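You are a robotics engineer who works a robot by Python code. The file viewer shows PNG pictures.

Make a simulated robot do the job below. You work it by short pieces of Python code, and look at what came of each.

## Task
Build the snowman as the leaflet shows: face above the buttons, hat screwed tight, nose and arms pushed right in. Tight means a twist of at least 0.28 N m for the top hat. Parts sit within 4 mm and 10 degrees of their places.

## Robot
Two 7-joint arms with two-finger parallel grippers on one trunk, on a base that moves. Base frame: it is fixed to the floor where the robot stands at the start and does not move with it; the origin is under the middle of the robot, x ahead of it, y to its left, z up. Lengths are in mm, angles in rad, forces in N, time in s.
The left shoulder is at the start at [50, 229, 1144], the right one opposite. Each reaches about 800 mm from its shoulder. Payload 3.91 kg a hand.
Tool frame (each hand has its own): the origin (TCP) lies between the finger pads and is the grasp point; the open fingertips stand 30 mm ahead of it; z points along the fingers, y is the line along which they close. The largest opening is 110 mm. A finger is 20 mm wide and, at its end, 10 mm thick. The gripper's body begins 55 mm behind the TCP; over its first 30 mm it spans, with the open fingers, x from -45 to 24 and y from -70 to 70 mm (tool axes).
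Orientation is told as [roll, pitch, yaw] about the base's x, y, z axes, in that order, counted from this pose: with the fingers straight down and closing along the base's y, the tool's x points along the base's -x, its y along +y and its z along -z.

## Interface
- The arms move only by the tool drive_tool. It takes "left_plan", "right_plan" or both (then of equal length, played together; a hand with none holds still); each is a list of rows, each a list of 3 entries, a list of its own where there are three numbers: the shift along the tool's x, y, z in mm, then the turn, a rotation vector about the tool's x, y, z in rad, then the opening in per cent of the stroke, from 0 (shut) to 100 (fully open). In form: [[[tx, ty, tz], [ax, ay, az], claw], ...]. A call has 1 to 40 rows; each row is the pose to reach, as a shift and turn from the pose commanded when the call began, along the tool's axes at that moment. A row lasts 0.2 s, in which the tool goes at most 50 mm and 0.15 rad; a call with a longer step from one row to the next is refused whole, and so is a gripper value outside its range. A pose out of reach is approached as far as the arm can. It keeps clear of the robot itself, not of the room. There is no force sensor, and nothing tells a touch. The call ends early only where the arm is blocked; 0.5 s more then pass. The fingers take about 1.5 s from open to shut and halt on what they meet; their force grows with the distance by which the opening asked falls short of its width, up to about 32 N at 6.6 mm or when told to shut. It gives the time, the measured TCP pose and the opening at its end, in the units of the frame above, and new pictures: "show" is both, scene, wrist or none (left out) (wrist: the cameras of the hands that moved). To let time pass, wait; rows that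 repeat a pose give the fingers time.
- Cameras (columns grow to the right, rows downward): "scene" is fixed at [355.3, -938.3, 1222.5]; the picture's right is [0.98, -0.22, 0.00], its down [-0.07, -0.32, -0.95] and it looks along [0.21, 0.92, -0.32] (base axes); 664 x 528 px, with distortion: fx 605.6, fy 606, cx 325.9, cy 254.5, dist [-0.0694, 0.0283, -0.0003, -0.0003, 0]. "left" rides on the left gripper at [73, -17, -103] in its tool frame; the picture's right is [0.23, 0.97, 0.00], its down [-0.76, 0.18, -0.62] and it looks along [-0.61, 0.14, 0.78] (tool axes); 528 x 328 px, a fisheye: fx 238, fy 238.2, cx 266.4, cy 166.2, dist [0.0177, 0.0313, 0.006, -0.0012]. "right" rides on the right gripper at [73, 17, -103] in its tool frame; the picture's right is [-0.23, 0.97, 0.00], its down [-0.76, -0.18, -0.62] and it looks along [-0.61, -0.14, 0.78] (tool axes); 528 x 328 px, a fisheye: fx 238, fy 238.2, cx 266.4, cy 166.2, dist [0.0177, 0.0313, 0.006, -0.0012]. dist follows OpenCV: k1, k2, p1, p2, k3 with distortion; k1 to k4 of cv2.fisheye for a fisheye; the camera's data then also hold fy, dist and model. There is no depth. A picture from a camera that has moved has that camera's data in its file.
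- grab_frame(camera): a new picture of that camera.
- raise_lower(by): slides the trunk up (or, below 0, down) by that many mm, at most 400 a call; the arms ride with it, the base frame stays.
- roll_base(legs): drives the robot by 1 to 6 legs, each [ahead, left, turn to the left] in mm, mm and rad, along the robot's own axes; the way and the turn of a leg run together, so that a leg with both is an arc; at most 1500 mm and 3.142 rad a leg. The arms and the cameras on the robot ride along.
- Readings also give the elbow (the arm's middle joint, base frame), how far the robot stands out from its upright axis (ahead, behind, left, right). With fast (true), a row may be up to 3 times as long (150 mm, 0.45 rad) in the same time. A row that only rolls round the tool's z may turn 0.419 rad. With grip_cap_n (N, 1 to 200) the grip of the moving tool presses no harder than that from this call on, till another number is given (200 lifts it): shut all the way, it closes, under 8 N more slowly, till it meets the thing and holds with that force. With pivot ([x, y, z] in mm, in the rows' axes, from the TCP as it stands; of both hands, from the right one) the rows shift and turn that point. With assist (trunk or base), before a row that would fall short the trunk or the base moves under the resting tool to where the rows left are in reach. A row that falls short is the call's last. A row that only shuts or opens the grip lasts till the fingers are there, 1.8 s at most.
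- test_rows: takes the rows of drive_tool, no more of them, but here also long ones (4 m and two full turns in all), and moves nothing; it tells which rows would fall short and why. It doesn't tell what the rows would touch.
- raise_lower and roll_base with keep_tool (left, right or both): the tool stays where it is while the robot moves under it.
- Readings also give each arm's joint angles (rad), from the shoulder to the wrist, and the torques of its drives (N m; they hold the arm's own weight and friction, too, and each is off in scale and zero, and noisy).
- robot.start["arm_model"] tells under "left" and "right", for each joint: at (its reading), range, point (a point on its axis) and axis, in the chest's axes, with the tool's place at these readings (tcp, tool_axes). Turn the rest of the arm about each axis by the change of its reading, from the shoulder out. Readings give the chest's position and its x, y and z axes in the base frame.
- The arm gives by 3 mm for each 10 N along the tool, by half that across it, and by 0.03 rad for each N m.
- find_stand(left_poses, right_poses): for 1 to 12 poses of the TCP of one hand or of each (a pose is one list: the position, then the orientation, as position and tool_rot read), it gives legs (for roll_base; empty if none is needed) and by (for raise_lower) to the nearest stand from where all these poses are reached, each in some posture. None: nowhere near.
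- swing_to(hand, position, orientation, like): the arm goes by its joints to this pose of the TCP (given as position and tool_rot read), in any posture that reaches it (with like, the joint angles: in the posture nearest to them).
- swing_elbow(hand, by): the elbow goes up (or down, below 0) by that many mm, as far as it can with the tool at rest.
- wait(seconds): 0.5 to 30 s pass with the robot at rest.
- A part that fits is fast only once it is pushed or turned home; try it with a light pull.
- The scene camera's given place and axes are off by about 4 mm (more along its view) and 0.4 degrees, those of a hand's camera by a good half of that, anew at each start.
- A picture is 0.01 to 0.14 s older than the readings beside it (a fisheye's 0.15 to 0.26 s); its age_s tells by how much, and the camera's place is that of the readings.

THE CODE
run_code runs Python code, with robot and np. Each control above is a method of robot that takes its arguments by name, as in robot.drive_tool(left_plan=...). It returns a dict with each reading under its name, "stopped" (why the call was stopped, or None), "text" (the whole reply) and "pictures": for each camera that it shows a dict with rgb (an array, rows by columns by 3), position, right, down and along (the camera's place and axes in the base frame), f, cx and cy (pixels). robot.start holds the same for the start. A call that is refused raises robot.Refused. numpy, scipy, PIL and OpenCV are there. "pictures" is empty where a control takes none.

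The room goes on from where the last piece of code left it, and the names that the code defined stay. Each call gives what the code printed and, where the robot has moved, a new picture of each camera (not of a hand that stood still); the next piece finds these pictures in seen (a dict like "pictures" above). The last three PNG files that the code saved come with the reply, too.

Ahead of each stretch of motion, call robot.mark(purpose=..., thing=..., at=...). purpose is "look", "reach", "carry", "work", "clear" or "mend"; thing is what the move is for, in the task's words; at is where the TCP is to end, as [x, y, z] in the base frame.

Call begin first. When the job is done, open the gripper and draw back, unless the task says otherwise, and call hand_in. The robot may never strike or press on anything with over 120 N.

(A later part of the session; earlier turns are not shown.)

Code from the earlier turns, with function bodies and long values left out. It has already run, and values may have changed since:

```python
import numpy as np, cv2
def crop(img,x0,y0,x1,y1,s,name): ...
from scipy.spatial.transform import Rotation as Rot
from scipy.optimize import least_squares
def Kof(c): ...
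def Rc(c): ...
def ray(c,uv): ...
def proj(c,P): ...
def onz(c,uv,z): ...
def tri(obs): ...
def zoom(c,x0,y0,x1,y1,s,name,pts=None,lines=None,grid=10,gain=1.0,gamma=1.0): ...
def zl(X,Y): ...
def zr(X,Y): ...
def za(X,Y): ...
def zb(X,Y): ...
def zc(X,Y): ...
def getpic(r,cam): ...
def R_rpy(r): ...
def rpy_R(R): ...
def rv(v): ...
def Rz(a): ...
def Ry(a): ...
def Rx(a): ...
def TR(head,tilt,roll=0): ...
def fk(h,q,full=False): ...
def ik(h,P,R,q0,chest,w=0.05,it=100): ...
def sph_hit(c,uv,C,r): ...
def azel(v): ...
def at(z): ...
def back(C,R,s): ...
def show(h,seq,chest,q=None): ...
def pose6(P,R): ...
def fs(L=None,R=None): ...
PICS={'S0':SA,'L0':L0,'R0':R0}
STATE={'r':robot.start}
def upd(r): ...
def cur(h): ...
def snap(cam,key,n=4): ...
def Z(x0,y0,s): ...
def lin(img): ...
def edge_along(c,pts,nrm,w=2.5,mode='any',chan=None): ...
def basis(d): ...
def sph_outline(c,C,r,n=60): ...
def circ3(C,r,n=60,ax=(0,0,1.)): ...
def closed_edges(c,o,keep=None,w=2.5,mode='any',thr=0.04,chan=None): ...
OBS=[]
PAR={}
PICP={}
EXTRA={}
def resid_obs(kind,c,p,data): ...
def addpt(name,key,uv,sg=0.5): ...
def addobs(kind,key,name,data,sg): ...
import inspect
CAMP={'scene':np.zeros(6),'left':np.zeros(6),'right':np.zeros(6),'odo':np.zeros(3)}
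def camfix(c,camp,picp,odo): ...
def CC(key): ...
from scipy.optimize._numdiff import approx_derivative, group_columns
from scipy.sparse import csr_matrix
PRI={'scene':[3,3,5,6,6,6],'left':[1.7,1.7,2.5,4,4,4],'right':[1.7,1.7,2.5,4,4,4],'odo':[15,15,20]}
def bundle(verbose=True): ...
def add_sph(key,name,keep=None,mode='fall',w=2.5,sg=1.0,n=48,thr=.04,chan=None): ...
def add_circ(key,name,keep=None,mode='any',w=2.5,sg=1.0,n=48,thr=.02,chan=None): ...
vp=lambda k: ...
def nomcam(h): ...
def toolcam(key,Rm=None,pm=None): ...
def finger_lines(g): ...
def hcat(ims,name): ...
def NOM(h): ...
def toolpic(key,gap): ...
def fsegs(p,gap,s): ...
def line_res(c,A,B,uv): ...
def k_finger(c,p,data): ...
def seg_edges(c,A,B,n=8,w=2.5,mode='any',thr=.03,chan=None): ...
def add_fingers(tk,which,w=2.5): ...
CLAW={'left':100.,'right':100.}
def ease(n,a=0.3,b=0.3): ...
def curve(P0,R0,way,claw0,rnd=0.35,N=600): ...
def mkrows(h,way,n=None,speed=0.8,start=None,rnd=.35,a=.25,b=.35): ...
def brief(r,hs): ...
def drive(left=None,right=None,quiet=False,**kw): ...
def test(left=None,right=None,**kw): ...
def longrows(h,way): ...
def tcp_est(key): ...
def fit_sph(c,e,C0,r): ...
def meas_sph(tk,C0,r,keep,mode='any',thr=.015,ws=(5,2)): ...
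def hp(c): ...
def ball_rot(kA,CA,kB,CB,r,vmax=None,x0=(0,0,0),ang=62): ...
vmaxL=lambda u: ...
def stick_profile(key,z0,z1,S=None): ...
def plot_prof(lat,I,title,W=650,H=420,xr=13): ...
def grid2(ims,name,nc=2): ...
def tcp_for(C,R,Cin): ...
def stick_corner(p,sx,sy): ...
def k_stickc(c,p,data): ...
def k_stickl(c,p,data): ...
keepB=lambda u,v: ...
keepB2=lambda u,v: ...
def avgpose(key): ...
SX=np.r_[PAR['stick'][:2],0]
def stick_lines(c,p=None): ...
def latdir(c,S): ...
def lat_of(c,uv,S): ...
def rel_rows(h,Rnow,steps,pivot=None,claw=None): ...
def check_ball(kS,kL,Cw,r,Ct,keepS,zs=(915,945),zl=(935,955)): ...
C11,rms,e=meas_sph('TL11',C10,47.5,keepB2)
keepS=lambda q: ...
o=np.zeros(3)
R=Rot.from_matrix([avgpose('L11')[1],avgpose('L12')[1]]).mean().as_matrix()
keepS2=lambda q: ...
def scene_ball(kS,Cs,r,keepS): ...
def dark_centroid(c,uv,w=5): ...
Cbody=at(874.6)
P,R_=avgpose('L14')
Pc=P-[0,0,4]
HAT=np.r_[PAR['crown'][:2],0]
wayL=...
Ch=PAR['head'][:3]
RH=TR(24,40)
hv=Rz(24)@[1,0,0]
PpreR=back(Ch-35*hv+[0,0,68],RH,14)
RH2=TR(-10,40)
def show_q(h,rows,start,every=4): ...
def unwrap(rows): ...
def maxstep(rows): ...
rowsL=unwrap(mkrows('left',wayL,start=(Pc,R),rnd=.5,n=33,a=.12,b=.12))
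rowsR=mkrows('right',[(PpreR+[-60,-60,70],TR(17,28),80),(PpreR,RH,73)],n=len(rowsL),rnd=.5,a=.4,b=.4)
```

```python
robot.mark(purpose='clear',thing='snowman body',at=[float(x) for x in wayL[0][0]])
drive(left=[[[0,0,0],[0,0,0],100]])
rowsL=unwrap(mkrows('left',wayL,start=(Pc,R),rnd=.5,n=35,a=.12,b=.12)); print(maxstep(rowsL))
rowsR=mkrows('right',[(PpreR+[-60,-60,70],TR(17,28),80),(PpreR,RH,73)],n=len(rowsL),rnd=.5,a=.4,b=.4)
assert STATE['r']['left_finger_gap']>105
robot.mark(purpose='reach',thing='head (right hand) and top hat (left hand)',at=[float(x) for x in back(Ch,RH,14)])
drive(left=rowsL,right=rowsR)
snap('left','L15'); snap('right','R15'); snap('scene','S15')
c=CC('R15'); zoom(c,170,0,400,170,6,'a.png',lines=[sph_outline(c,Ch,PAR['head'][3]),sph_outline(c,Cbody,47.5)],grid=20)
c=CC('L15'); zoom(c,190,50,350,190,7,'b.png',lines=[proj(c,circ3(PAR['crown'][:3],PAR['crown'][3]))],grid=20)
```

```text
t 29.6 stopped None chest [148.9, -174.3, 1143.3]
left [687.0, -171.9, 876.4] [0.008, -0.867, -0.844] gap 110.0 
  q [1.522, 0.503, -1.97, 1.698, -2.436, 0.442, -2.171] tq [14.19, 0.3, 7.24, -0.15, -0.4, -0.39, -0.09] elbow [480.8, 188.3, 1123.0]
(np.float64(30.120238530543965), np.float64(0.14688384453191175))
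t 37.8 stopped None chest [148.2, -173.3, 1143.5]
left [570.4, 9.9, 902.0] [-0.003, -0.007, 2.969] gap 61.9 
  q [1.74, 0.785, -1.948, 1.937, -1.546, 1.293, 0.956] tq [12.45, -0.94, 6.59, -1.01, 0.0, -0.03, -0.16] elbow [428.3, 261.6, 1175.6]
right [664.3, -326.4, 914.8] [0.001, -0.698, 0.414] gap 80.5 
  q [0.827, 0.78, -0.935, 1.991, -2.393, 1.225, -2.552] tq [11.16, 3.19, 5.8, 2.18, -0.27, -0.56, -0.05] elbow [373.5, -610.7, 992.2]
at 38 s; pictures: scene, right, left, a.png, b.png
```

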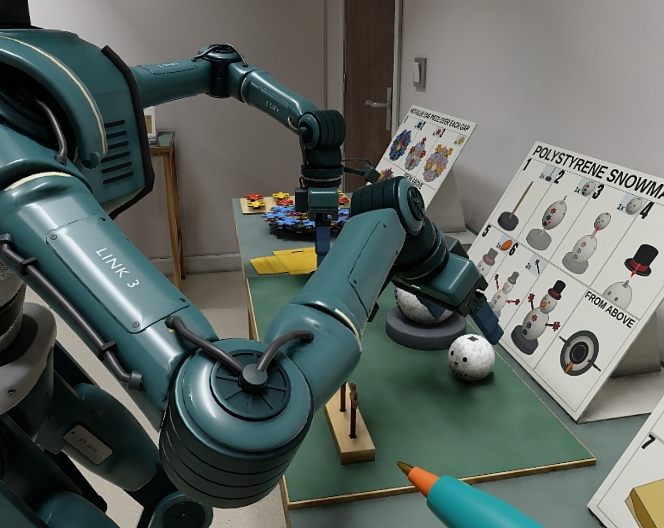

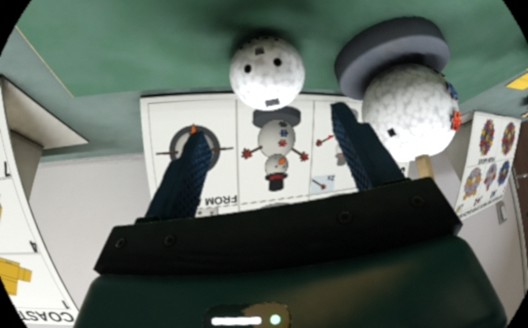

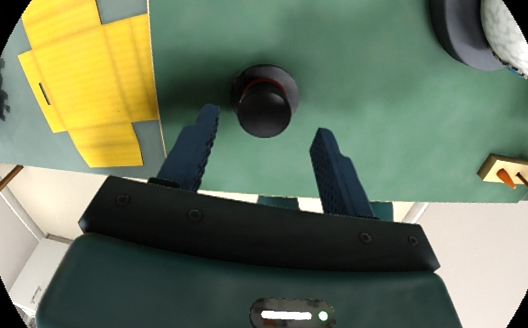

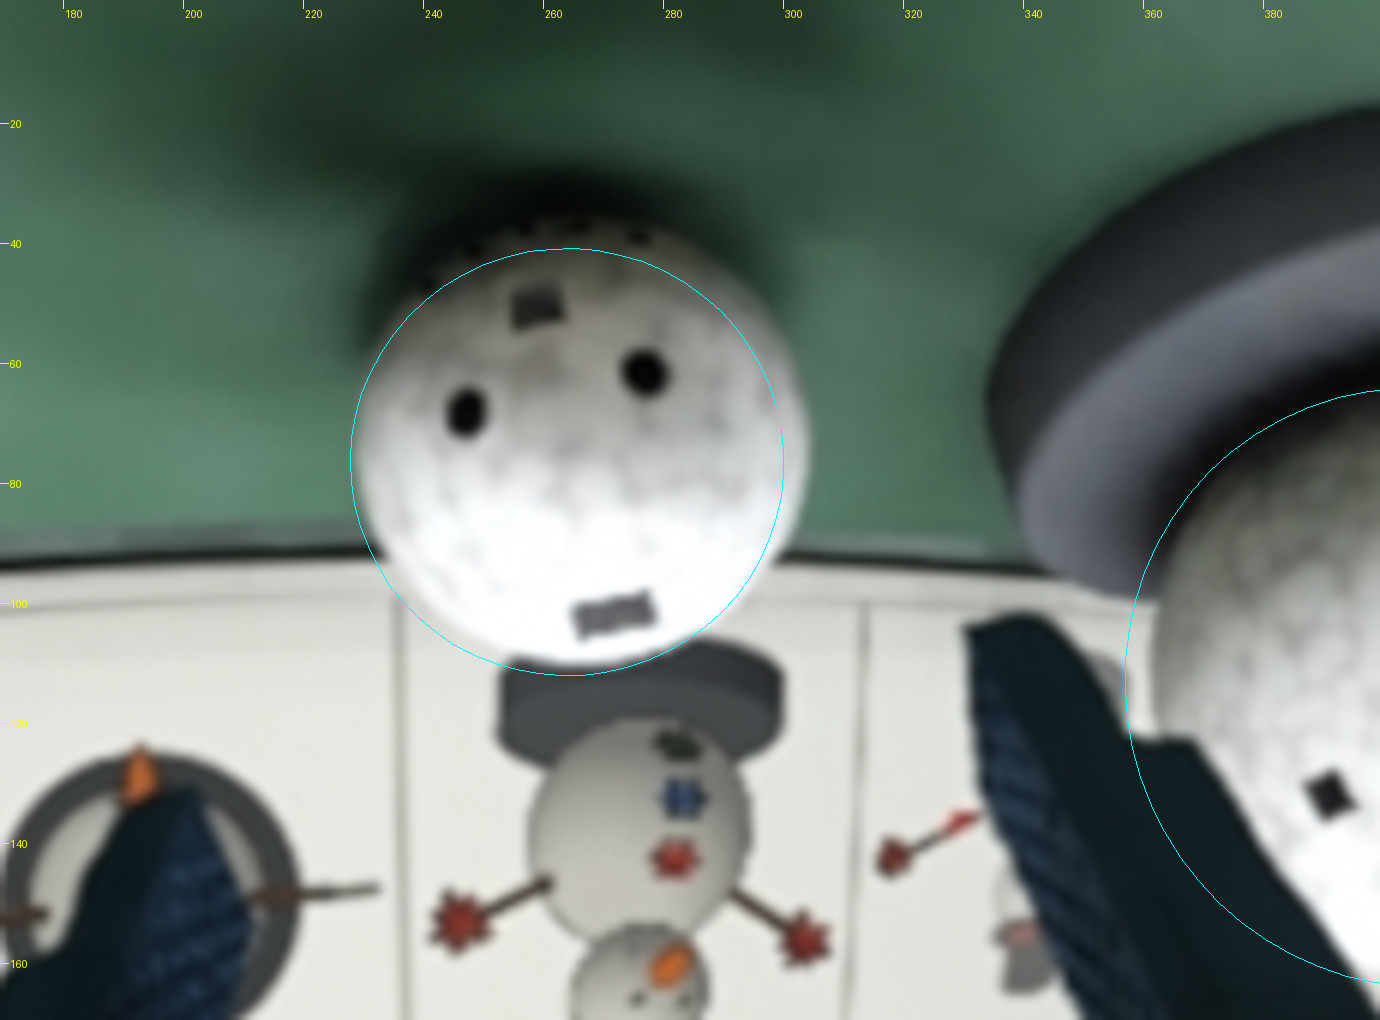

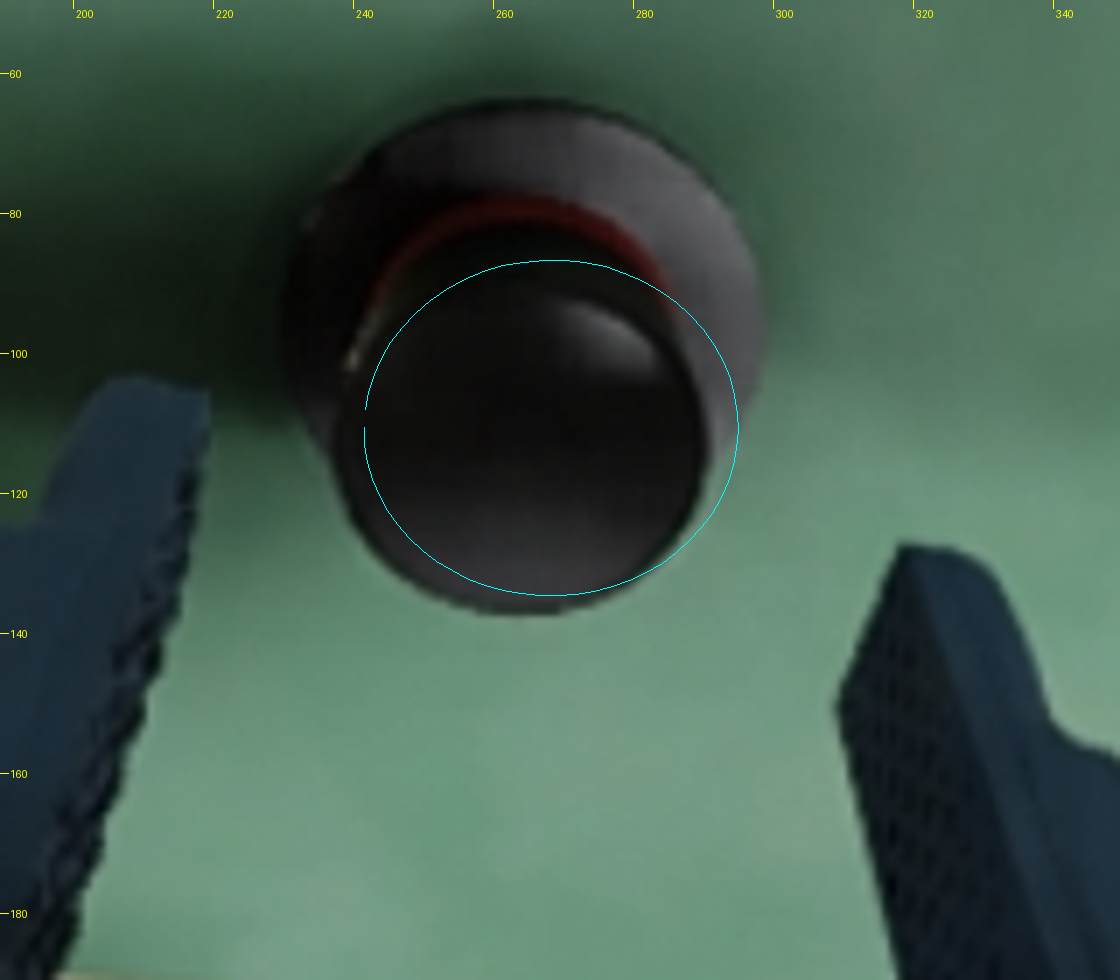

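```python
src=inspect.getsource(bundle) if False else None
import types
consts=bundle.__code__.co_consts
# looser per-picture pose noise
PICSD=[.8,.8,.8,2.5,2.5,2.5]
def bundle(verbose=True):
    OB=[o for o in OBS if o[2] in PAR]
    pk=sorted({o[1] for o in OB if PICS[o[1]]['cam']!='scene' and 'tcp' in PICS[o[1]]}); names=list(PAR)
    for k in pk: PICP.setdefault(k,np.zeros(6))
    sl={}; x0=[]; i=0
    for k,v in [(('c',k),v) for k,v in CAMP.items()]+[(('p',k),PICP[k]) for k in pk]+[(('n',k),PAR[k]) for k in names]:
        sl[k]=slice(i,i+len(v)); i+=len(v); x0+=list(v)
    x0=np.array(x0,float)
    def blocks(x):
        cams={k:camfix(PICS[k],x[sl['c',PICS[k]['cam']]],x[sl['p',k]] if k in pk else None,x[sl['c','odo']]) for k in {o[1] for o in OB}}
        B=[]
        for kind,k,n,data,sg in OB: B.append(np.ravel(resid_obs(kind,cams[k],x[sl['n',n]],data))/sg)
        for k in CAMP: B.append(x[sl['c',k]]/PRI[k])
        for k in pk: B.append(x[sl['p',k]]/PICSD)
        g={n:x[sl['n',n]] for n in names}
        for f in EXTRA.values(): B.append(np.ravel(f(g)))
        return B
    B=blocks(x0); N=sum(map(len,B)); sp=np.zeros((N,len(x0)),bool); j=0; nc=len(CAMP)
    for bi,b in enumerate(B):
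        s=slice(j,j+len(b)); j+=len(b)
        if bi<len(OB):
            kind,k,n,_,_=OB[bi]; sp[s,sl['c',PICS[k]['cam']]]=1; sp[s,sl['n',n]]=1; sp[s,sl['c','odo']]=1
            if k in pk: sp[s,sl['p',k]]=1
        elif bi<len(OB)+nc: sp[s,sl['c',list(CAMP)[bi-len(OB)]]]=1
        elif bi<len(OB)+nc+len(pk): sp[s,sl['p',pk[bi-len(OB)-nc]]]=1
        else:
            f=list(EXTRA.values())[bi-len(OB)-nc-len(pk)]
            for n in names:
                g={m:x0[sl['n',m]].copy() for m in names}; g[n]+=np.random.rand(len(g[n]))
                if not np.allclose(np.ravel(f(g)),b): sp[s,sl['n',n]]=1
    spm=csr_matrix(sp); gr=group_columns(spm); F=lambda x:np.concatenate(blocks(x))
    jac=lambda x:approx_derivative(F,x,method='2-point',abs_step=1e-4,sparsity=(spm,gr)).toarray()
    s=least_squares(F,x0,jac=jac,loss='soft_l1',f_scale=1.5,max_nfev=20,ftol=1e-5)
    x=s.x; cov=np.linalg.pinv(s.jac.T@s.jac); sd=np.sqrt(np.abs(np.diag(cov)))
    for k in CAMP: CAMP[k]=x[sl['c',k]]
    for k in pk: PICP[k]=x[sl['p',k]]
    for n in names: PAR[n]=x[sl['n',n]]
    if verbose:
        for k in CAMP: print(k,np.round(CAMP[k],1),'+-',np.round(sd[sl['c',k]],1))
        for n in (names if verbose is True else verbose): print(f'{n:10s}',np.round(PAR[n],1),'+-',np.round(sd[sl['n',n]],1))
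        for o,b in zip(OB,blocks(x)):
            e=np.sqrt(np.mean(b**2))*o[4]
            if e>0.8: print('  big resid',o[1],o[2],round(e,2))
z=Z(170,0,6)
for n,uv in {'head hole':z(615,616),'head eyeL':z(645,373),'head eyeR':z(466,412),'head nose':z(538,308),'holeR':z(1331,795)}.items(): addpt(n,'R15',uv,0.6)
addpt('head nose','S0',zb(729,660),1.0); addpt('holeR','S14',(433.75,288.36),0.4)
PAR['bodyS']=np.r_[Cbody,47.5]
EXTRA['bodyS']=lambda g:np.r_[(g['bodyS'][:2]-g['stick'][:2])/.3,(g['bodyS'][3]-g['body'][3])/.1,(np.linalg.norm(g['holeR']-g['bodyS'][:3])-g['body'][3]+.2)/.5]
toolpic('R15',80.5); add_fingers('TR15',[(1,'tip'),(1,'far'),(1,'side'),(-1,'far')],2)
toolpic('L15',61.9); add_fingers('TL15',[(1,'tip'),(1,'far'),(1,'side'),(-1,'far'),(-1,'tip')],2)
bundle(False)
for w in(4.5,2):
    add_sph('R15','head',lambda u,v: (v>58 and v<89) or (u>285 and v<89 and v>44) or (v>96 and (u<250 or u>288)),w=w,n=60,mode='fall',thr=.02)
    add_sph('R15','bodyS',lambda u,v: (v<98 and u<440) or (v>130 and u>432 and v<152),w=w,n=60,mode='fall',thr=.02)
    add_sph('S14','bodyS',lambda u,v: keepS2((427.5,291))(u,v),w=2,n=60,mode='any',thr=.02)
    add_circ('L15','crown',lambda u,v: v>108,w=w,mode='rise')
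    bundle(['finger','head','bodyS','holeR','stick','stand','crown','head nose'] if w==2 else False)
Ch=PAR['head'][:3]
for n in('head hole','head eyeL','head eyeR','head nose'): print(n,azel(PAR[n]-Ch),np.linalg.norm(PAR[n]-Ch))
print('holeR',azel(PAR['holeR']-PAR['bodyS'][:3])); print(PICP['R15'],PICP['L15'])
c=CC('R15'); zoom(c,200,0,480,170,5,'a.png',lines=[sph_outline(c,Ch,PAR['head'][3]),sph_outline(c,PAR['bodyS'][:3],47.5)],pts=vp('R15'),grid=20)
c=CC('L15'); zoom(c,190,50,350,190,6,'b.png',lines=[proj(c,circ3(PAR['crown'][:3],PAR['crown'][3]))],pts=vp('L15'),grid=20,gamma=.6)
```

```text
scene [ 5.   3.8 -2.3 -2.9  0.8  4.8] +- [2.5 2.3 2.4 2.2 2.7 3.5]
left [-1.1 -0.3 -0.1  3.3  6.2 -1.3] +- [0.4 0.6 0.6 2.6 2.3 1.3]
right [-1.4 -1.1  1.7  1.   4.7  1.6] +- [0.4 0.6 0.6 2.7 2.3 1.6]
odo [ 2.6 -3.7 -0. ] +- [1.2 1.1 2.9]
finger     [ 0.7 30.1 -9.4 -9.6  9.9] +- [0.2 0.5 0.4 0.4 0.3]
head       [ 701.2 -306.6  835.7   29.5] +- [0.8 0.6 0.8 0.2]
bodyS      [ 691.  -174.7  875.1   47.1] +- [0.7 0.6 0.8 0.2]
holeR      [ 682.8 -215.5  896.7] +- [0.8 0.8 0.8]
stick      [ 690.9 -174.7  963.   -11.    10. ] +- [0.7 0.6 0.9 2.2 0.2]
stand      [ 690.8 -174.6  831.4   59.3] +- [0.7 0.6 0.7 0.2]
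crown      [568.7  10.7 846.1  19.9] +- [0.7 0.7 1.1 0.2]
head nose  [ 673.5 -318.9  835.7] +- [1.8 1.  1.6]
  big resid S0 head 1.0
head hole [156.221  89.556] 26.23703494988189
head eyeL [-178.034   18.336] 29.579879811954637
head eyeR [-133.839   18.138] 29.87059743991071
head nose [-156.16    -0.058] 30.2794053422591
holeR [-101.3     27.415]
[ 1.944 -0.051  0.261  0.058 -0.673 -0.438] [ 0.195 -1.846 -0.329 -0.603 -0.137  0.014]
at 38 s; pictures: a.png, b.png
```

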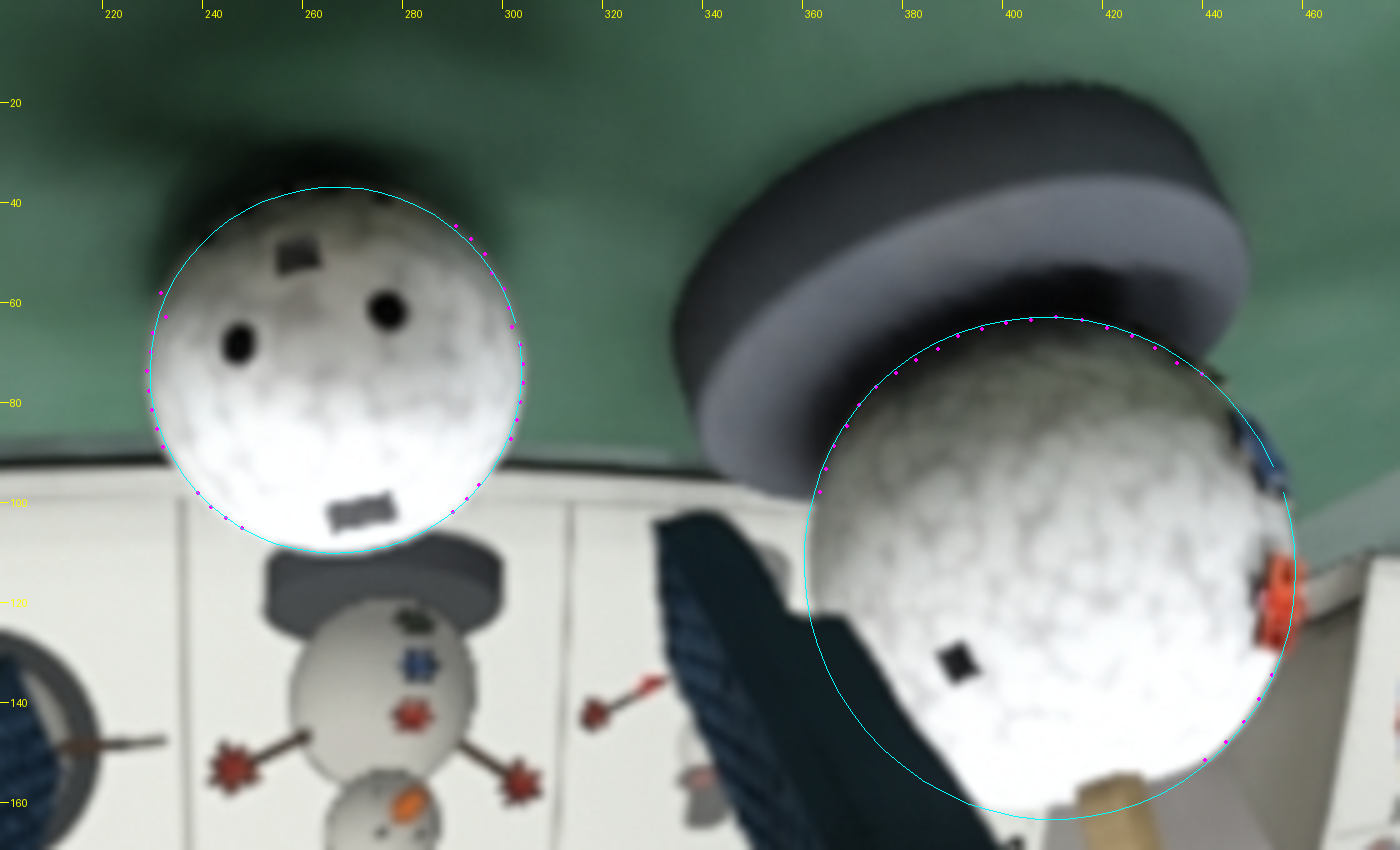

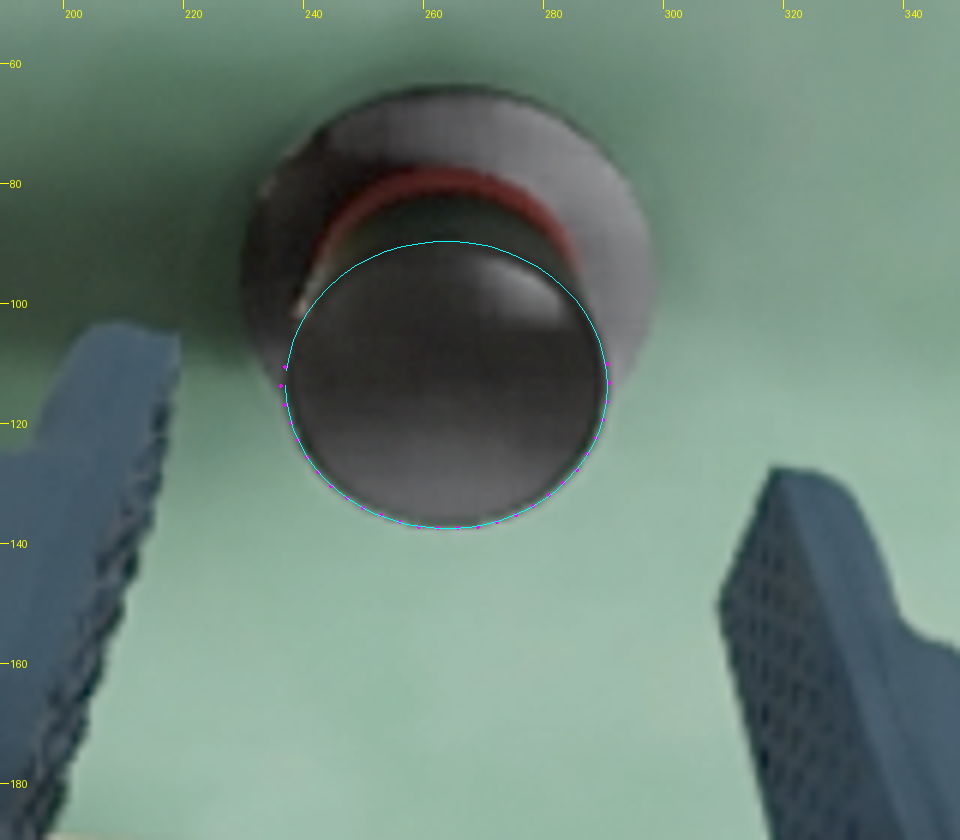

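```python
RHAT=TR(170,0); HAT=np.r_[PAR['crown'][:2],0]
rowsR=mkrows('right',[(back(Ch,RH,50),RH,73),(back(Ch,RH,14),RH,73)],n=7,start=tcp_est('R15'),rnd=.5)
rowsL=mkrows('left',[(HAT+[0,0,880],RHAT,56),(HAT+[0,0,848],RHAT,52)],n=7,start=tcp_est('L15'))
drive(left=rowsL,right=rowsR)
snap('left','L16'); snap('right','R16'); toolpic('R16',80.5); toolpic('L16',57.5)
keepH=lambda u,v: (v<135) or (v>150 and v<178)
H16,rms,e=meas_sph('TR16',[0,0,14],29.7,keepH,mode='any',thr=.02); print(H16,rms)
c=CC('TR16'); zoom(c,180,60,360,210,7,'a.png',lines=[sph_outline(c,H16,29.7)],pts=e,grid=20,gamma=.8)
def fit_circ_tool(tk,C0,r,keep,mode='rise',ws=(4,2),thr=.02):
    c=CC(tk); C=np.array(C0,float)
    for w in ws:
        e=closed_edges(c,proj(c,circ3(C,r,72)),keep,w,mode,thr)
        s=least_squares(lambda x:resid_obs('circ',c,np.r_[x,r],e),C,loss='soft_l1',f_scale=.5); C=s.x
    return C,np.sqrt(np.mean(s.fun**2)),e
T16,rms,e=fit_circ_tool('TL16',[0,0,2],19.9,lambda u,v:v>150); print(T16,rms)
c=CC('TL16'); zoom(c,180,60,360,210,7,'b.png',lines=[proj(c,circ3(T16,19.9))],pts=e,grid=20,gamma=.6)
```

```text
t 39.7 stopped None chest [149.5, -173.2, 1139.7]
left [567.2, 11.1, 845.2] [-0.003, 0.003, 2.967] gap 57.7 
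  q [1.66, 0.763, -2.025, 1.915, -1.648, 1.18, 0.984] tq [12.15, -0.55, 6.17, -0.42, -0.09, -0.06, -0.11] elbow [439.1, 258.1, 1152.2]
right [692.2, -309.4, 847.4] [0.0, -0.699, 0.422] gap 80.5 
  q [0.766, 0.672, -0.991, 1.791, -2.494, 1.08, -2.606] tq [11.64, 2.29, 5.55, 3.08, -0.29, -0.51, -0.03] elbow [376.8, -581.5, 966.1]
[ 0.8    1.156 13.631] 0.5844789493241112
[-0.313 -1.23   2.883] 0.12609160287964244
at 40 s; pictures: scene, right, left, a.png, b.png
```

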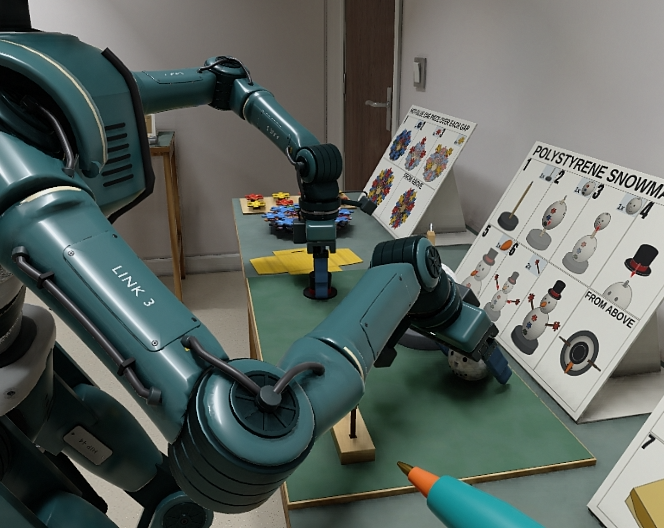

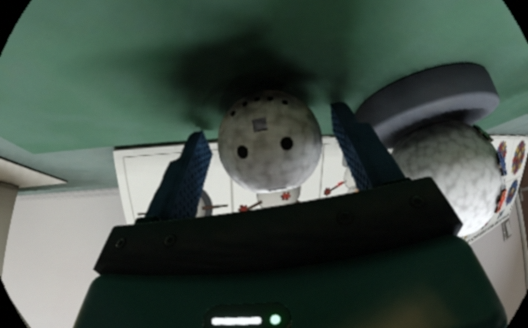

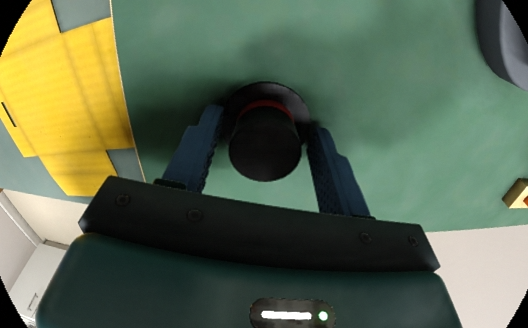

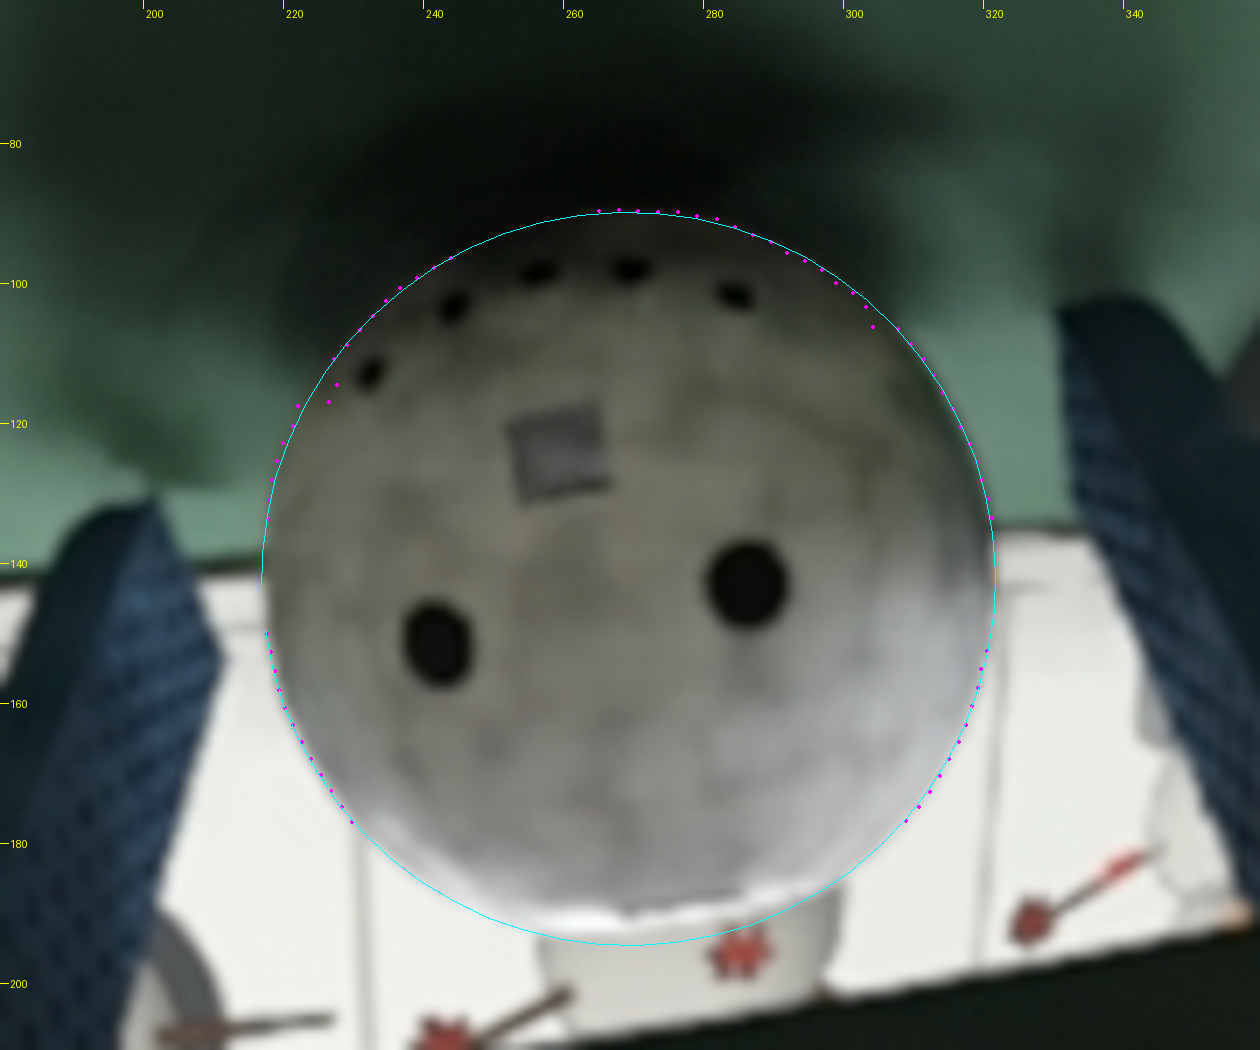

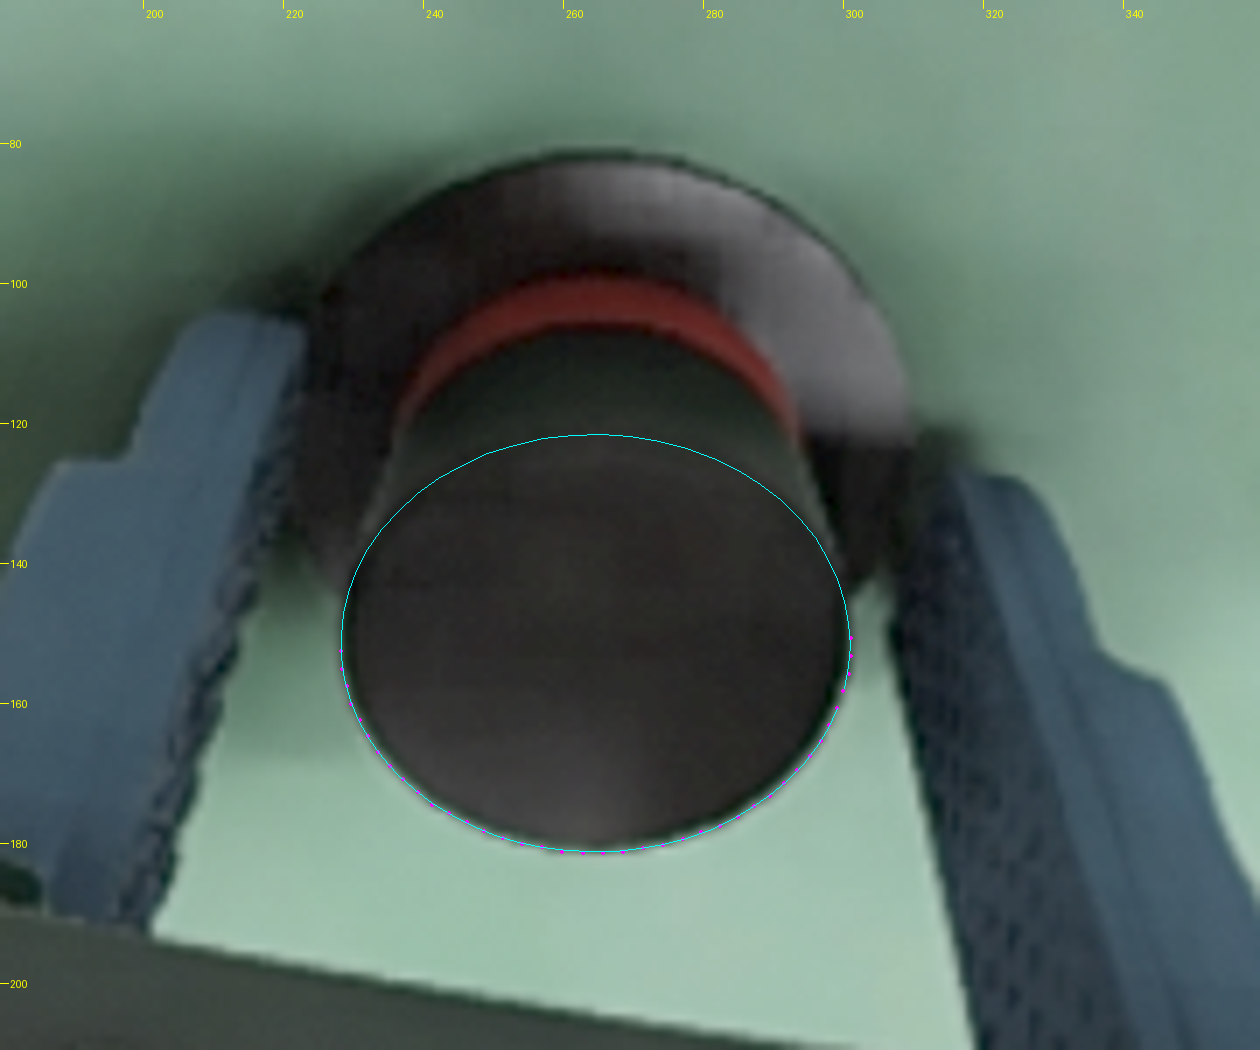

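```python
addobs('circ','L16','crown',e[::2],1.0)
add_sph('R16','head',keepH,w=2.5,n=48,mode='any',thr=.02)
z=Z(180,60,7)
for n,uv in {'head eyeL':z(748,585),'head eyeR':z(438,644),'head nose':z(559,454)}.items(): addpt(n,'R16',uv,0.6)
add_circ('S0','crown',lambda u,v: v<274,w=1.5,mode='rise',n=32)
bundle(['finger','head','crown'])
P,R=tcp_est('L16'); print('hat top in tool',R.T@(PAR['crown'][:3]-P),P,PICS['L16']['tcp'],PICP['L16'])
P,R=tcp_est('R16'); Ch=PAR['head'][:3]; print('head in tool',R.T@(Ch-P),P,PICS['R16']['tcp'],PICP['R16'])
for n in('head hole','head eyeL','head eyeR','head nose'): print(n,azel(PAR[n]-Ch),np.linalg.norm(PAR[n]-Ch))
snap('scene','S16'); c=CC('S16'); P,R=tcp_est('L16')
zoom(c,295,245,345,305,16,'a.png',gamma=.6,lines=[proj(c,l@R.T+P) for l in finger_lines(57.5)]+[proj(c,circ3(PAR['crown'][:3],PAR['crown'][3]))],grid=5)
zoom(CC('S0'),295,255,345,305,16,'b.png',gamma=.6,lines=[proj(c,circ3(PAR['crown'][:3],PAR['crown'][3])),proj(c,circ3(np.r_[PAR['crown'][:2],810],29.5))],grid=5)
```

```text
scene [ 5.1  4.  -3.  -2.6  0.6  4.8] +- [2.4 2.2 2.3 2.2 2.6 3.2]
left [-1.1 -0.3 -0.4  3.4  6.3 -1.3] +- [0.4 0.6 0.6 2.5 2.3 1.3]
right [-1.4 -1.   1.3  1.5  4.9  1.8] +- [0.4 0.6 0.6 2.7 2.3 1.6]
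odo [ 2.4 -3.2  0.3] +- [1.2 1.1 2.8]
finger     [ 0.8 30.  -9.4 -9.5 10. ] +- [0.2 0.5 0.4 0.4 0.3]
head       [ 701.  -306.5  836.2   29.4] +- [0.8 0.6 0.7 0.2]
crown      [568.6  11.7 845.   19.9] +- [0.6 0.6 0.8 0.2]
  big resid L1 head eyeR 0.91
  big resid S0 head 0.94
  big resid R15 head eyeL 1.03
  big resid R15 head nose 0.88
  big resid S0 head nose 0.94
  big resid R16 head 2.03
hat top in tool [ 0.119 -1.256  2.478] [568.289  10.498 847.463] [567.2  11.1 845.2] [-0.142 -1.28   0.31  -0.076 -0.    -0.011]
head in tool [-1.556 -0.638 13.656] [ 691.606 -309.977  845.664] [ 692.2 -309.4  847.4] [-0.294 -0.818  0.178  0.065  0.685  1.673]
head hole [93.992 89.101] 25.672976218406912
head eyeL [179.007  16.134] 28.808329456386833
head eyeR [-134.637   16.273] 27.89659106842002
head nose [-158.138   -6.125] 27.5983469618235
at 40 s; pictures: a.png, b.png
```

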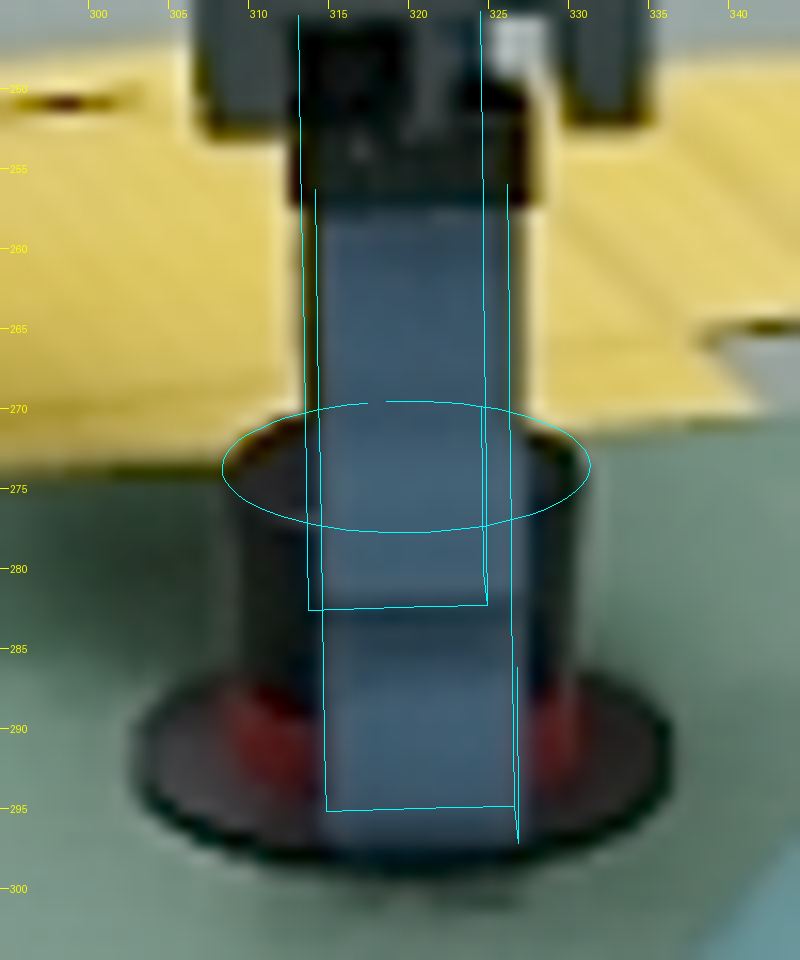

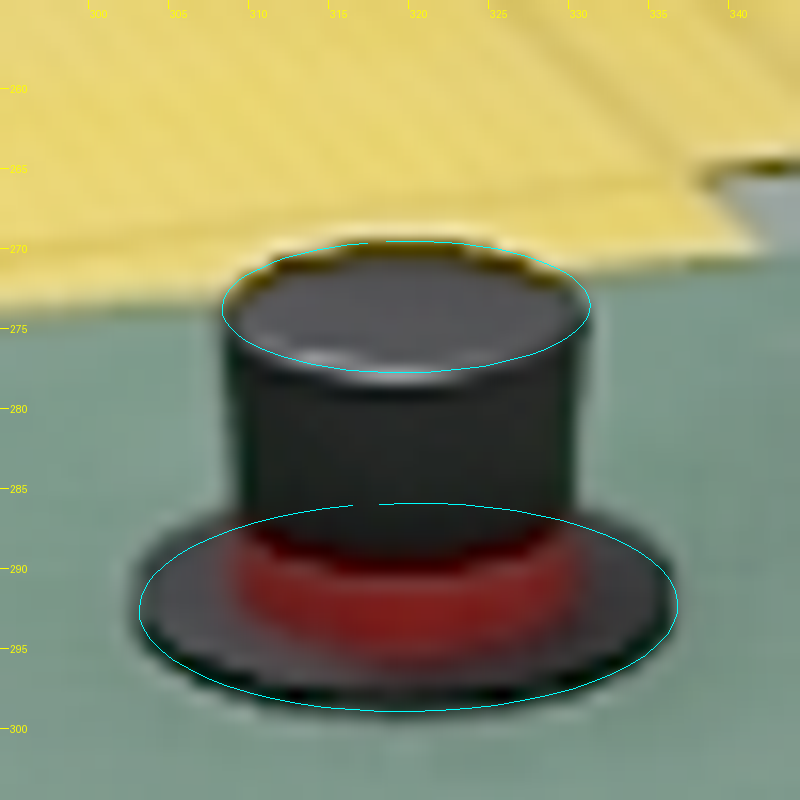

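```python
H16,rms,e=meas_sph('TR16',[0.8,1.1,13.6],29.7,keepH,mode='any',thr=.02)
addobs('sph','R16','head',e[::2],1.0); bundle(['head','crown'])
P,R=tcp_est('R16'); Ch=PAR['head'][:3]; print('head in tool',R.T@(Ch-P))
for n in('head hole','head eyeL','head eyeR','head nose'): print(n,azel(PAR[n]-Ch),np.linalg.norm(PAR[n]-Ch))
dl=[.3,-1.25,0]; dr=[0,1.15,0]; Z3=[0,0,0]
drive(left=[[dl,Z3,46],[dl,Z3,0],[dl,Z3,0]],right=[[dr,Z3,66],[dr,Z3,0],[dr,Z3,0]])
snap('left','L17'); snap('right','R17'); toolpic('R17',STATE['r']['right_finger_gap']); toolpic('L17',STATE['r']['left_finger_gap'])
keepH2=lambda u,v: (v<122) or (v>160 and v<178)
H17,rms,e=meas_sph('TR17',H16-[0,1.15,0],29.7,keepH2,mode='any',thr=.02,ws=(3,2)); print(H17,rms)
print('rot',ball_rot('TR16',H16,'TR17',H17,29.7,None,x0=(.1,.1,.1)))
c=CC('TR17'); i1=zoom(c,190,70,350,210,5,None,lines=[sph_outline(c,H17,29.7)],pts=e,grid=20,gamma=.8)
T17,rms,e=fit_circ_tool('TL17',[0,0,2.5],19.9,lambda u,v:v>163); print(T17,rms)
c=CC('TL17'); i2=zoom(c,190,70,350,210,5,None,lines=[proj(c,circ3(T17,19.9))],pts=e,grid=20,gamma=.6); hcat([i1,i2],'a.png')
```

```text
scene [ 4.8  4.  -2.2 -2.7  0.9  5.9] +- [2.4 2.2 2.3 2.2 2.6 3.2]
left [-0.9 -0.1 -0.2  4.5  5.4 -0.9] +- [0.4 0.6 0.6 2.7 2.3 1.3]
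right [-1.4 -1.   1.6  2.1  4.7  1.8] +- [0.4 0.6 0.6 2.8 2.3 1.6]
odo [ 2.3 -2.9 -0.5] +- [1.2 1.1 2.8]
head       [ 700.4 -306.   835.1   29.7] +- [0.8 0.6 0.7 0.2]
crown      [568.5  11.9 845.   19.9] +- [0.6 0.5 0.8 0.2]
  big resid S0 head 1.09
head in tool [ 0.711  1.127 13.648]
head hole [166.737  89.429] 26.695135278854544
head eyeL [-177.796   19.648] 30.10693001005263
head eyeR [-134.465   19.463] 30.076321768326245
head nose [-156.326    0.533] 30.200346154539904
t 41.2 stopped None chest [149.5, -173.3, 1139.7]
left [568.0, 11.4, 847.0] [-0.003, 0.003, 2.967] gap 37.8 
  q [1.66, 0.763, -2.023, 1.911, -1.648, 1.182, 0.979] tq [12.56, -0.38, 6.19, -0.75, -0.07, -0.13, -0.11] elbow [434.6, 258.7, 1153.5]
right [692.5, -310.2, 846.9] [0.002, -0.699, 0.422] gap 58.3 
  q [0.768, 0.67, -0.993, 1.791, -2.496, 1.08, -2.606] tq [11.25, 2.64, 5.61, 3.14, -0.28, -0.5, -0.03] elbow [378.9, -580.4, 964.8]
[ 1.822 -0.02  13.037] 0.6059513108587156
rot (array([-0.383,  0.116,  0.233]), np.float64(0.08154087251156796), np.float64(0.21080305386458287))
[-0.49  -0.034  2.424] 0.14257636659796855
at 41 s; pictures: scene, right, left, a.png
```

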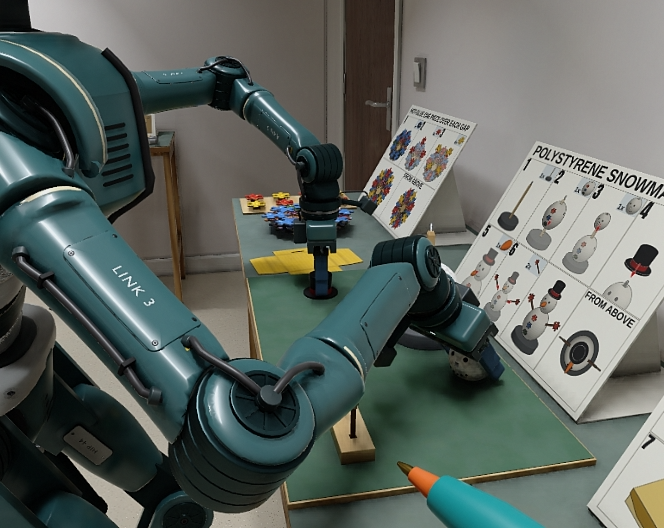

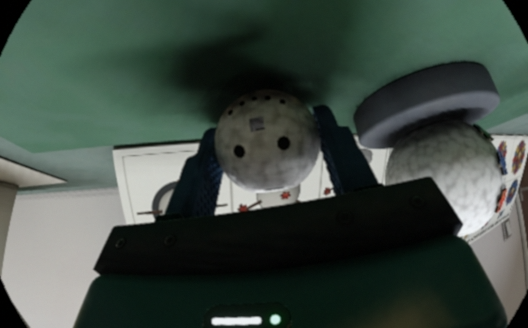

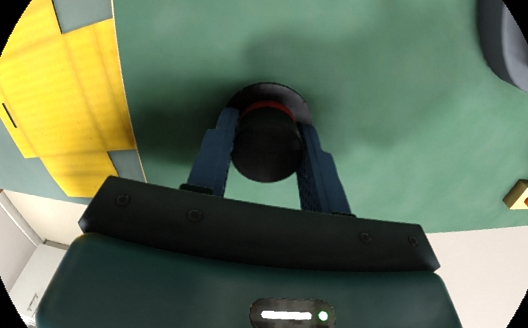

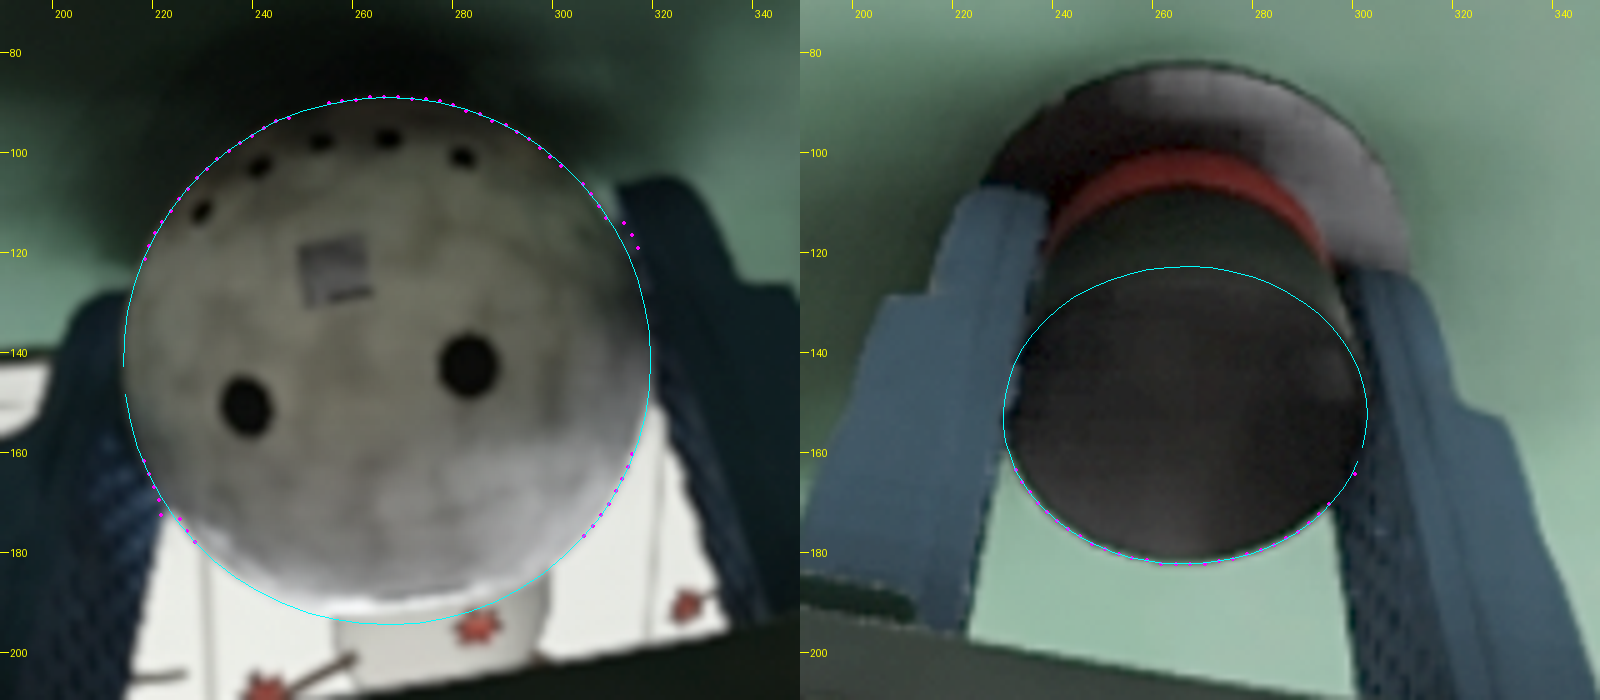

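```python
psi=-11.0; SX=np.r_[PAR['stick'][:2],0]
Rgh=Rot.from_matrix([tcp_est('R16')[1],PICS['R16']['R'],PICS['R17']['R']]).mean().as_matrix(); print(np.degrees(rpy_R(Rgh)))
Hin=np.array([1.5,0,13.4]); Rh0=rv(np.radians([-.3,.1,.2]))
RH2=Rz(psi-23.8)@Rgh@Rh0.T
P0=Ch-Rgh@Hin
way=[(tcp_for(Ch+[0,0,25],Rgh,Hin),Rgh),(tcp_for([699,-296,960],Rz(-14)@Rgh,Hin),Rz(-14)@Rgh),(tcp_for([695,-255,1028],Rz(-26)@Rgh,Hin),Rz(-26)@Rgh),(tcp_for(at(1018),RH2,Hin),RH2)]
rows=mkrows('right',way,start=(P0,Rgh),rnd=.5,speed=.6,a=.35); print(len(rows))
print(np.round([P0+Rgh@r_[0]+Rgh@rv(r_[1])@Hin for r_ in rows]))
r=test(right=rows)
if 'every row is in reach' in r['text']:
    robot.mark(purpose='carry',thing='head onto the stick',at=[float(x) for x in tcp_for(at(945),RH2,Hin)])
    drive(right=rows)
    snap('right','R18'); snap('scene','S18'); toolpic('R18',58.3)
    H18,rms,e=meas_sph('TR18',H17,29.7,keepH2,mode='any',thr=.02,ws=(2,2)); print(H18,rms)
    P,R=avgpose('R18'); Cw=P+R@H17; print(Cw,SX)
    c=CC('R18'); zoom(c,180,0,360,200,5,'a.png',lines=stick_lines(c)+[sph_outline(CC('TR18'),H17,29.7)],grid=20)
    c=CC('S18'); zoom(c,385,150,475,270,8,'b.png',lines=[sph_outline(c,Cw,29.7)]+stick_lines(c))
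```

```text
[  0.015 -40.063  24.179]
14
[[ 700. -306.  841.]
 [ 700. -306.  853.]
 [ 700. -305.  871.]
 [ 700. -303.  894.]
 [ 700. -300.  922.]
 [ 699. -295.  950.]
 [ 698. -285.  975.]
 [ 697. -272. 1000.]
 [ 695. -254. 1016.]
 [ 694. -231. 1023.]
 [ 692. -209. 1022.]
 [ 691. -192. 1020.]
 [ 691. -180. 1019.]
 [ 690. -174. 1018.]]
every row is in reach
t 44.5 stopped None chest [148.1, -172.9, 1146.0]
right [681.2, -172.6, 1029.7] [-0.007, -0.698, -0.179] gap 58.3 
  q [1.431, 0.169, -1.321, 1.646, -2.412, 1.789, -1.686] tq [13.37, -0.02, 6.12, 0.8, -0.71, -0.1, -0.06] elbow [502.3, -437.9, 1111.5]
[ 1.783 -0.078 13.24 ] 0.6242767271676656
[ 688.207 -172.897 1018.716] [ 690.201 -174.15     0.   ]
at 44 s; pictures: scene, right, a.png, b.png
```

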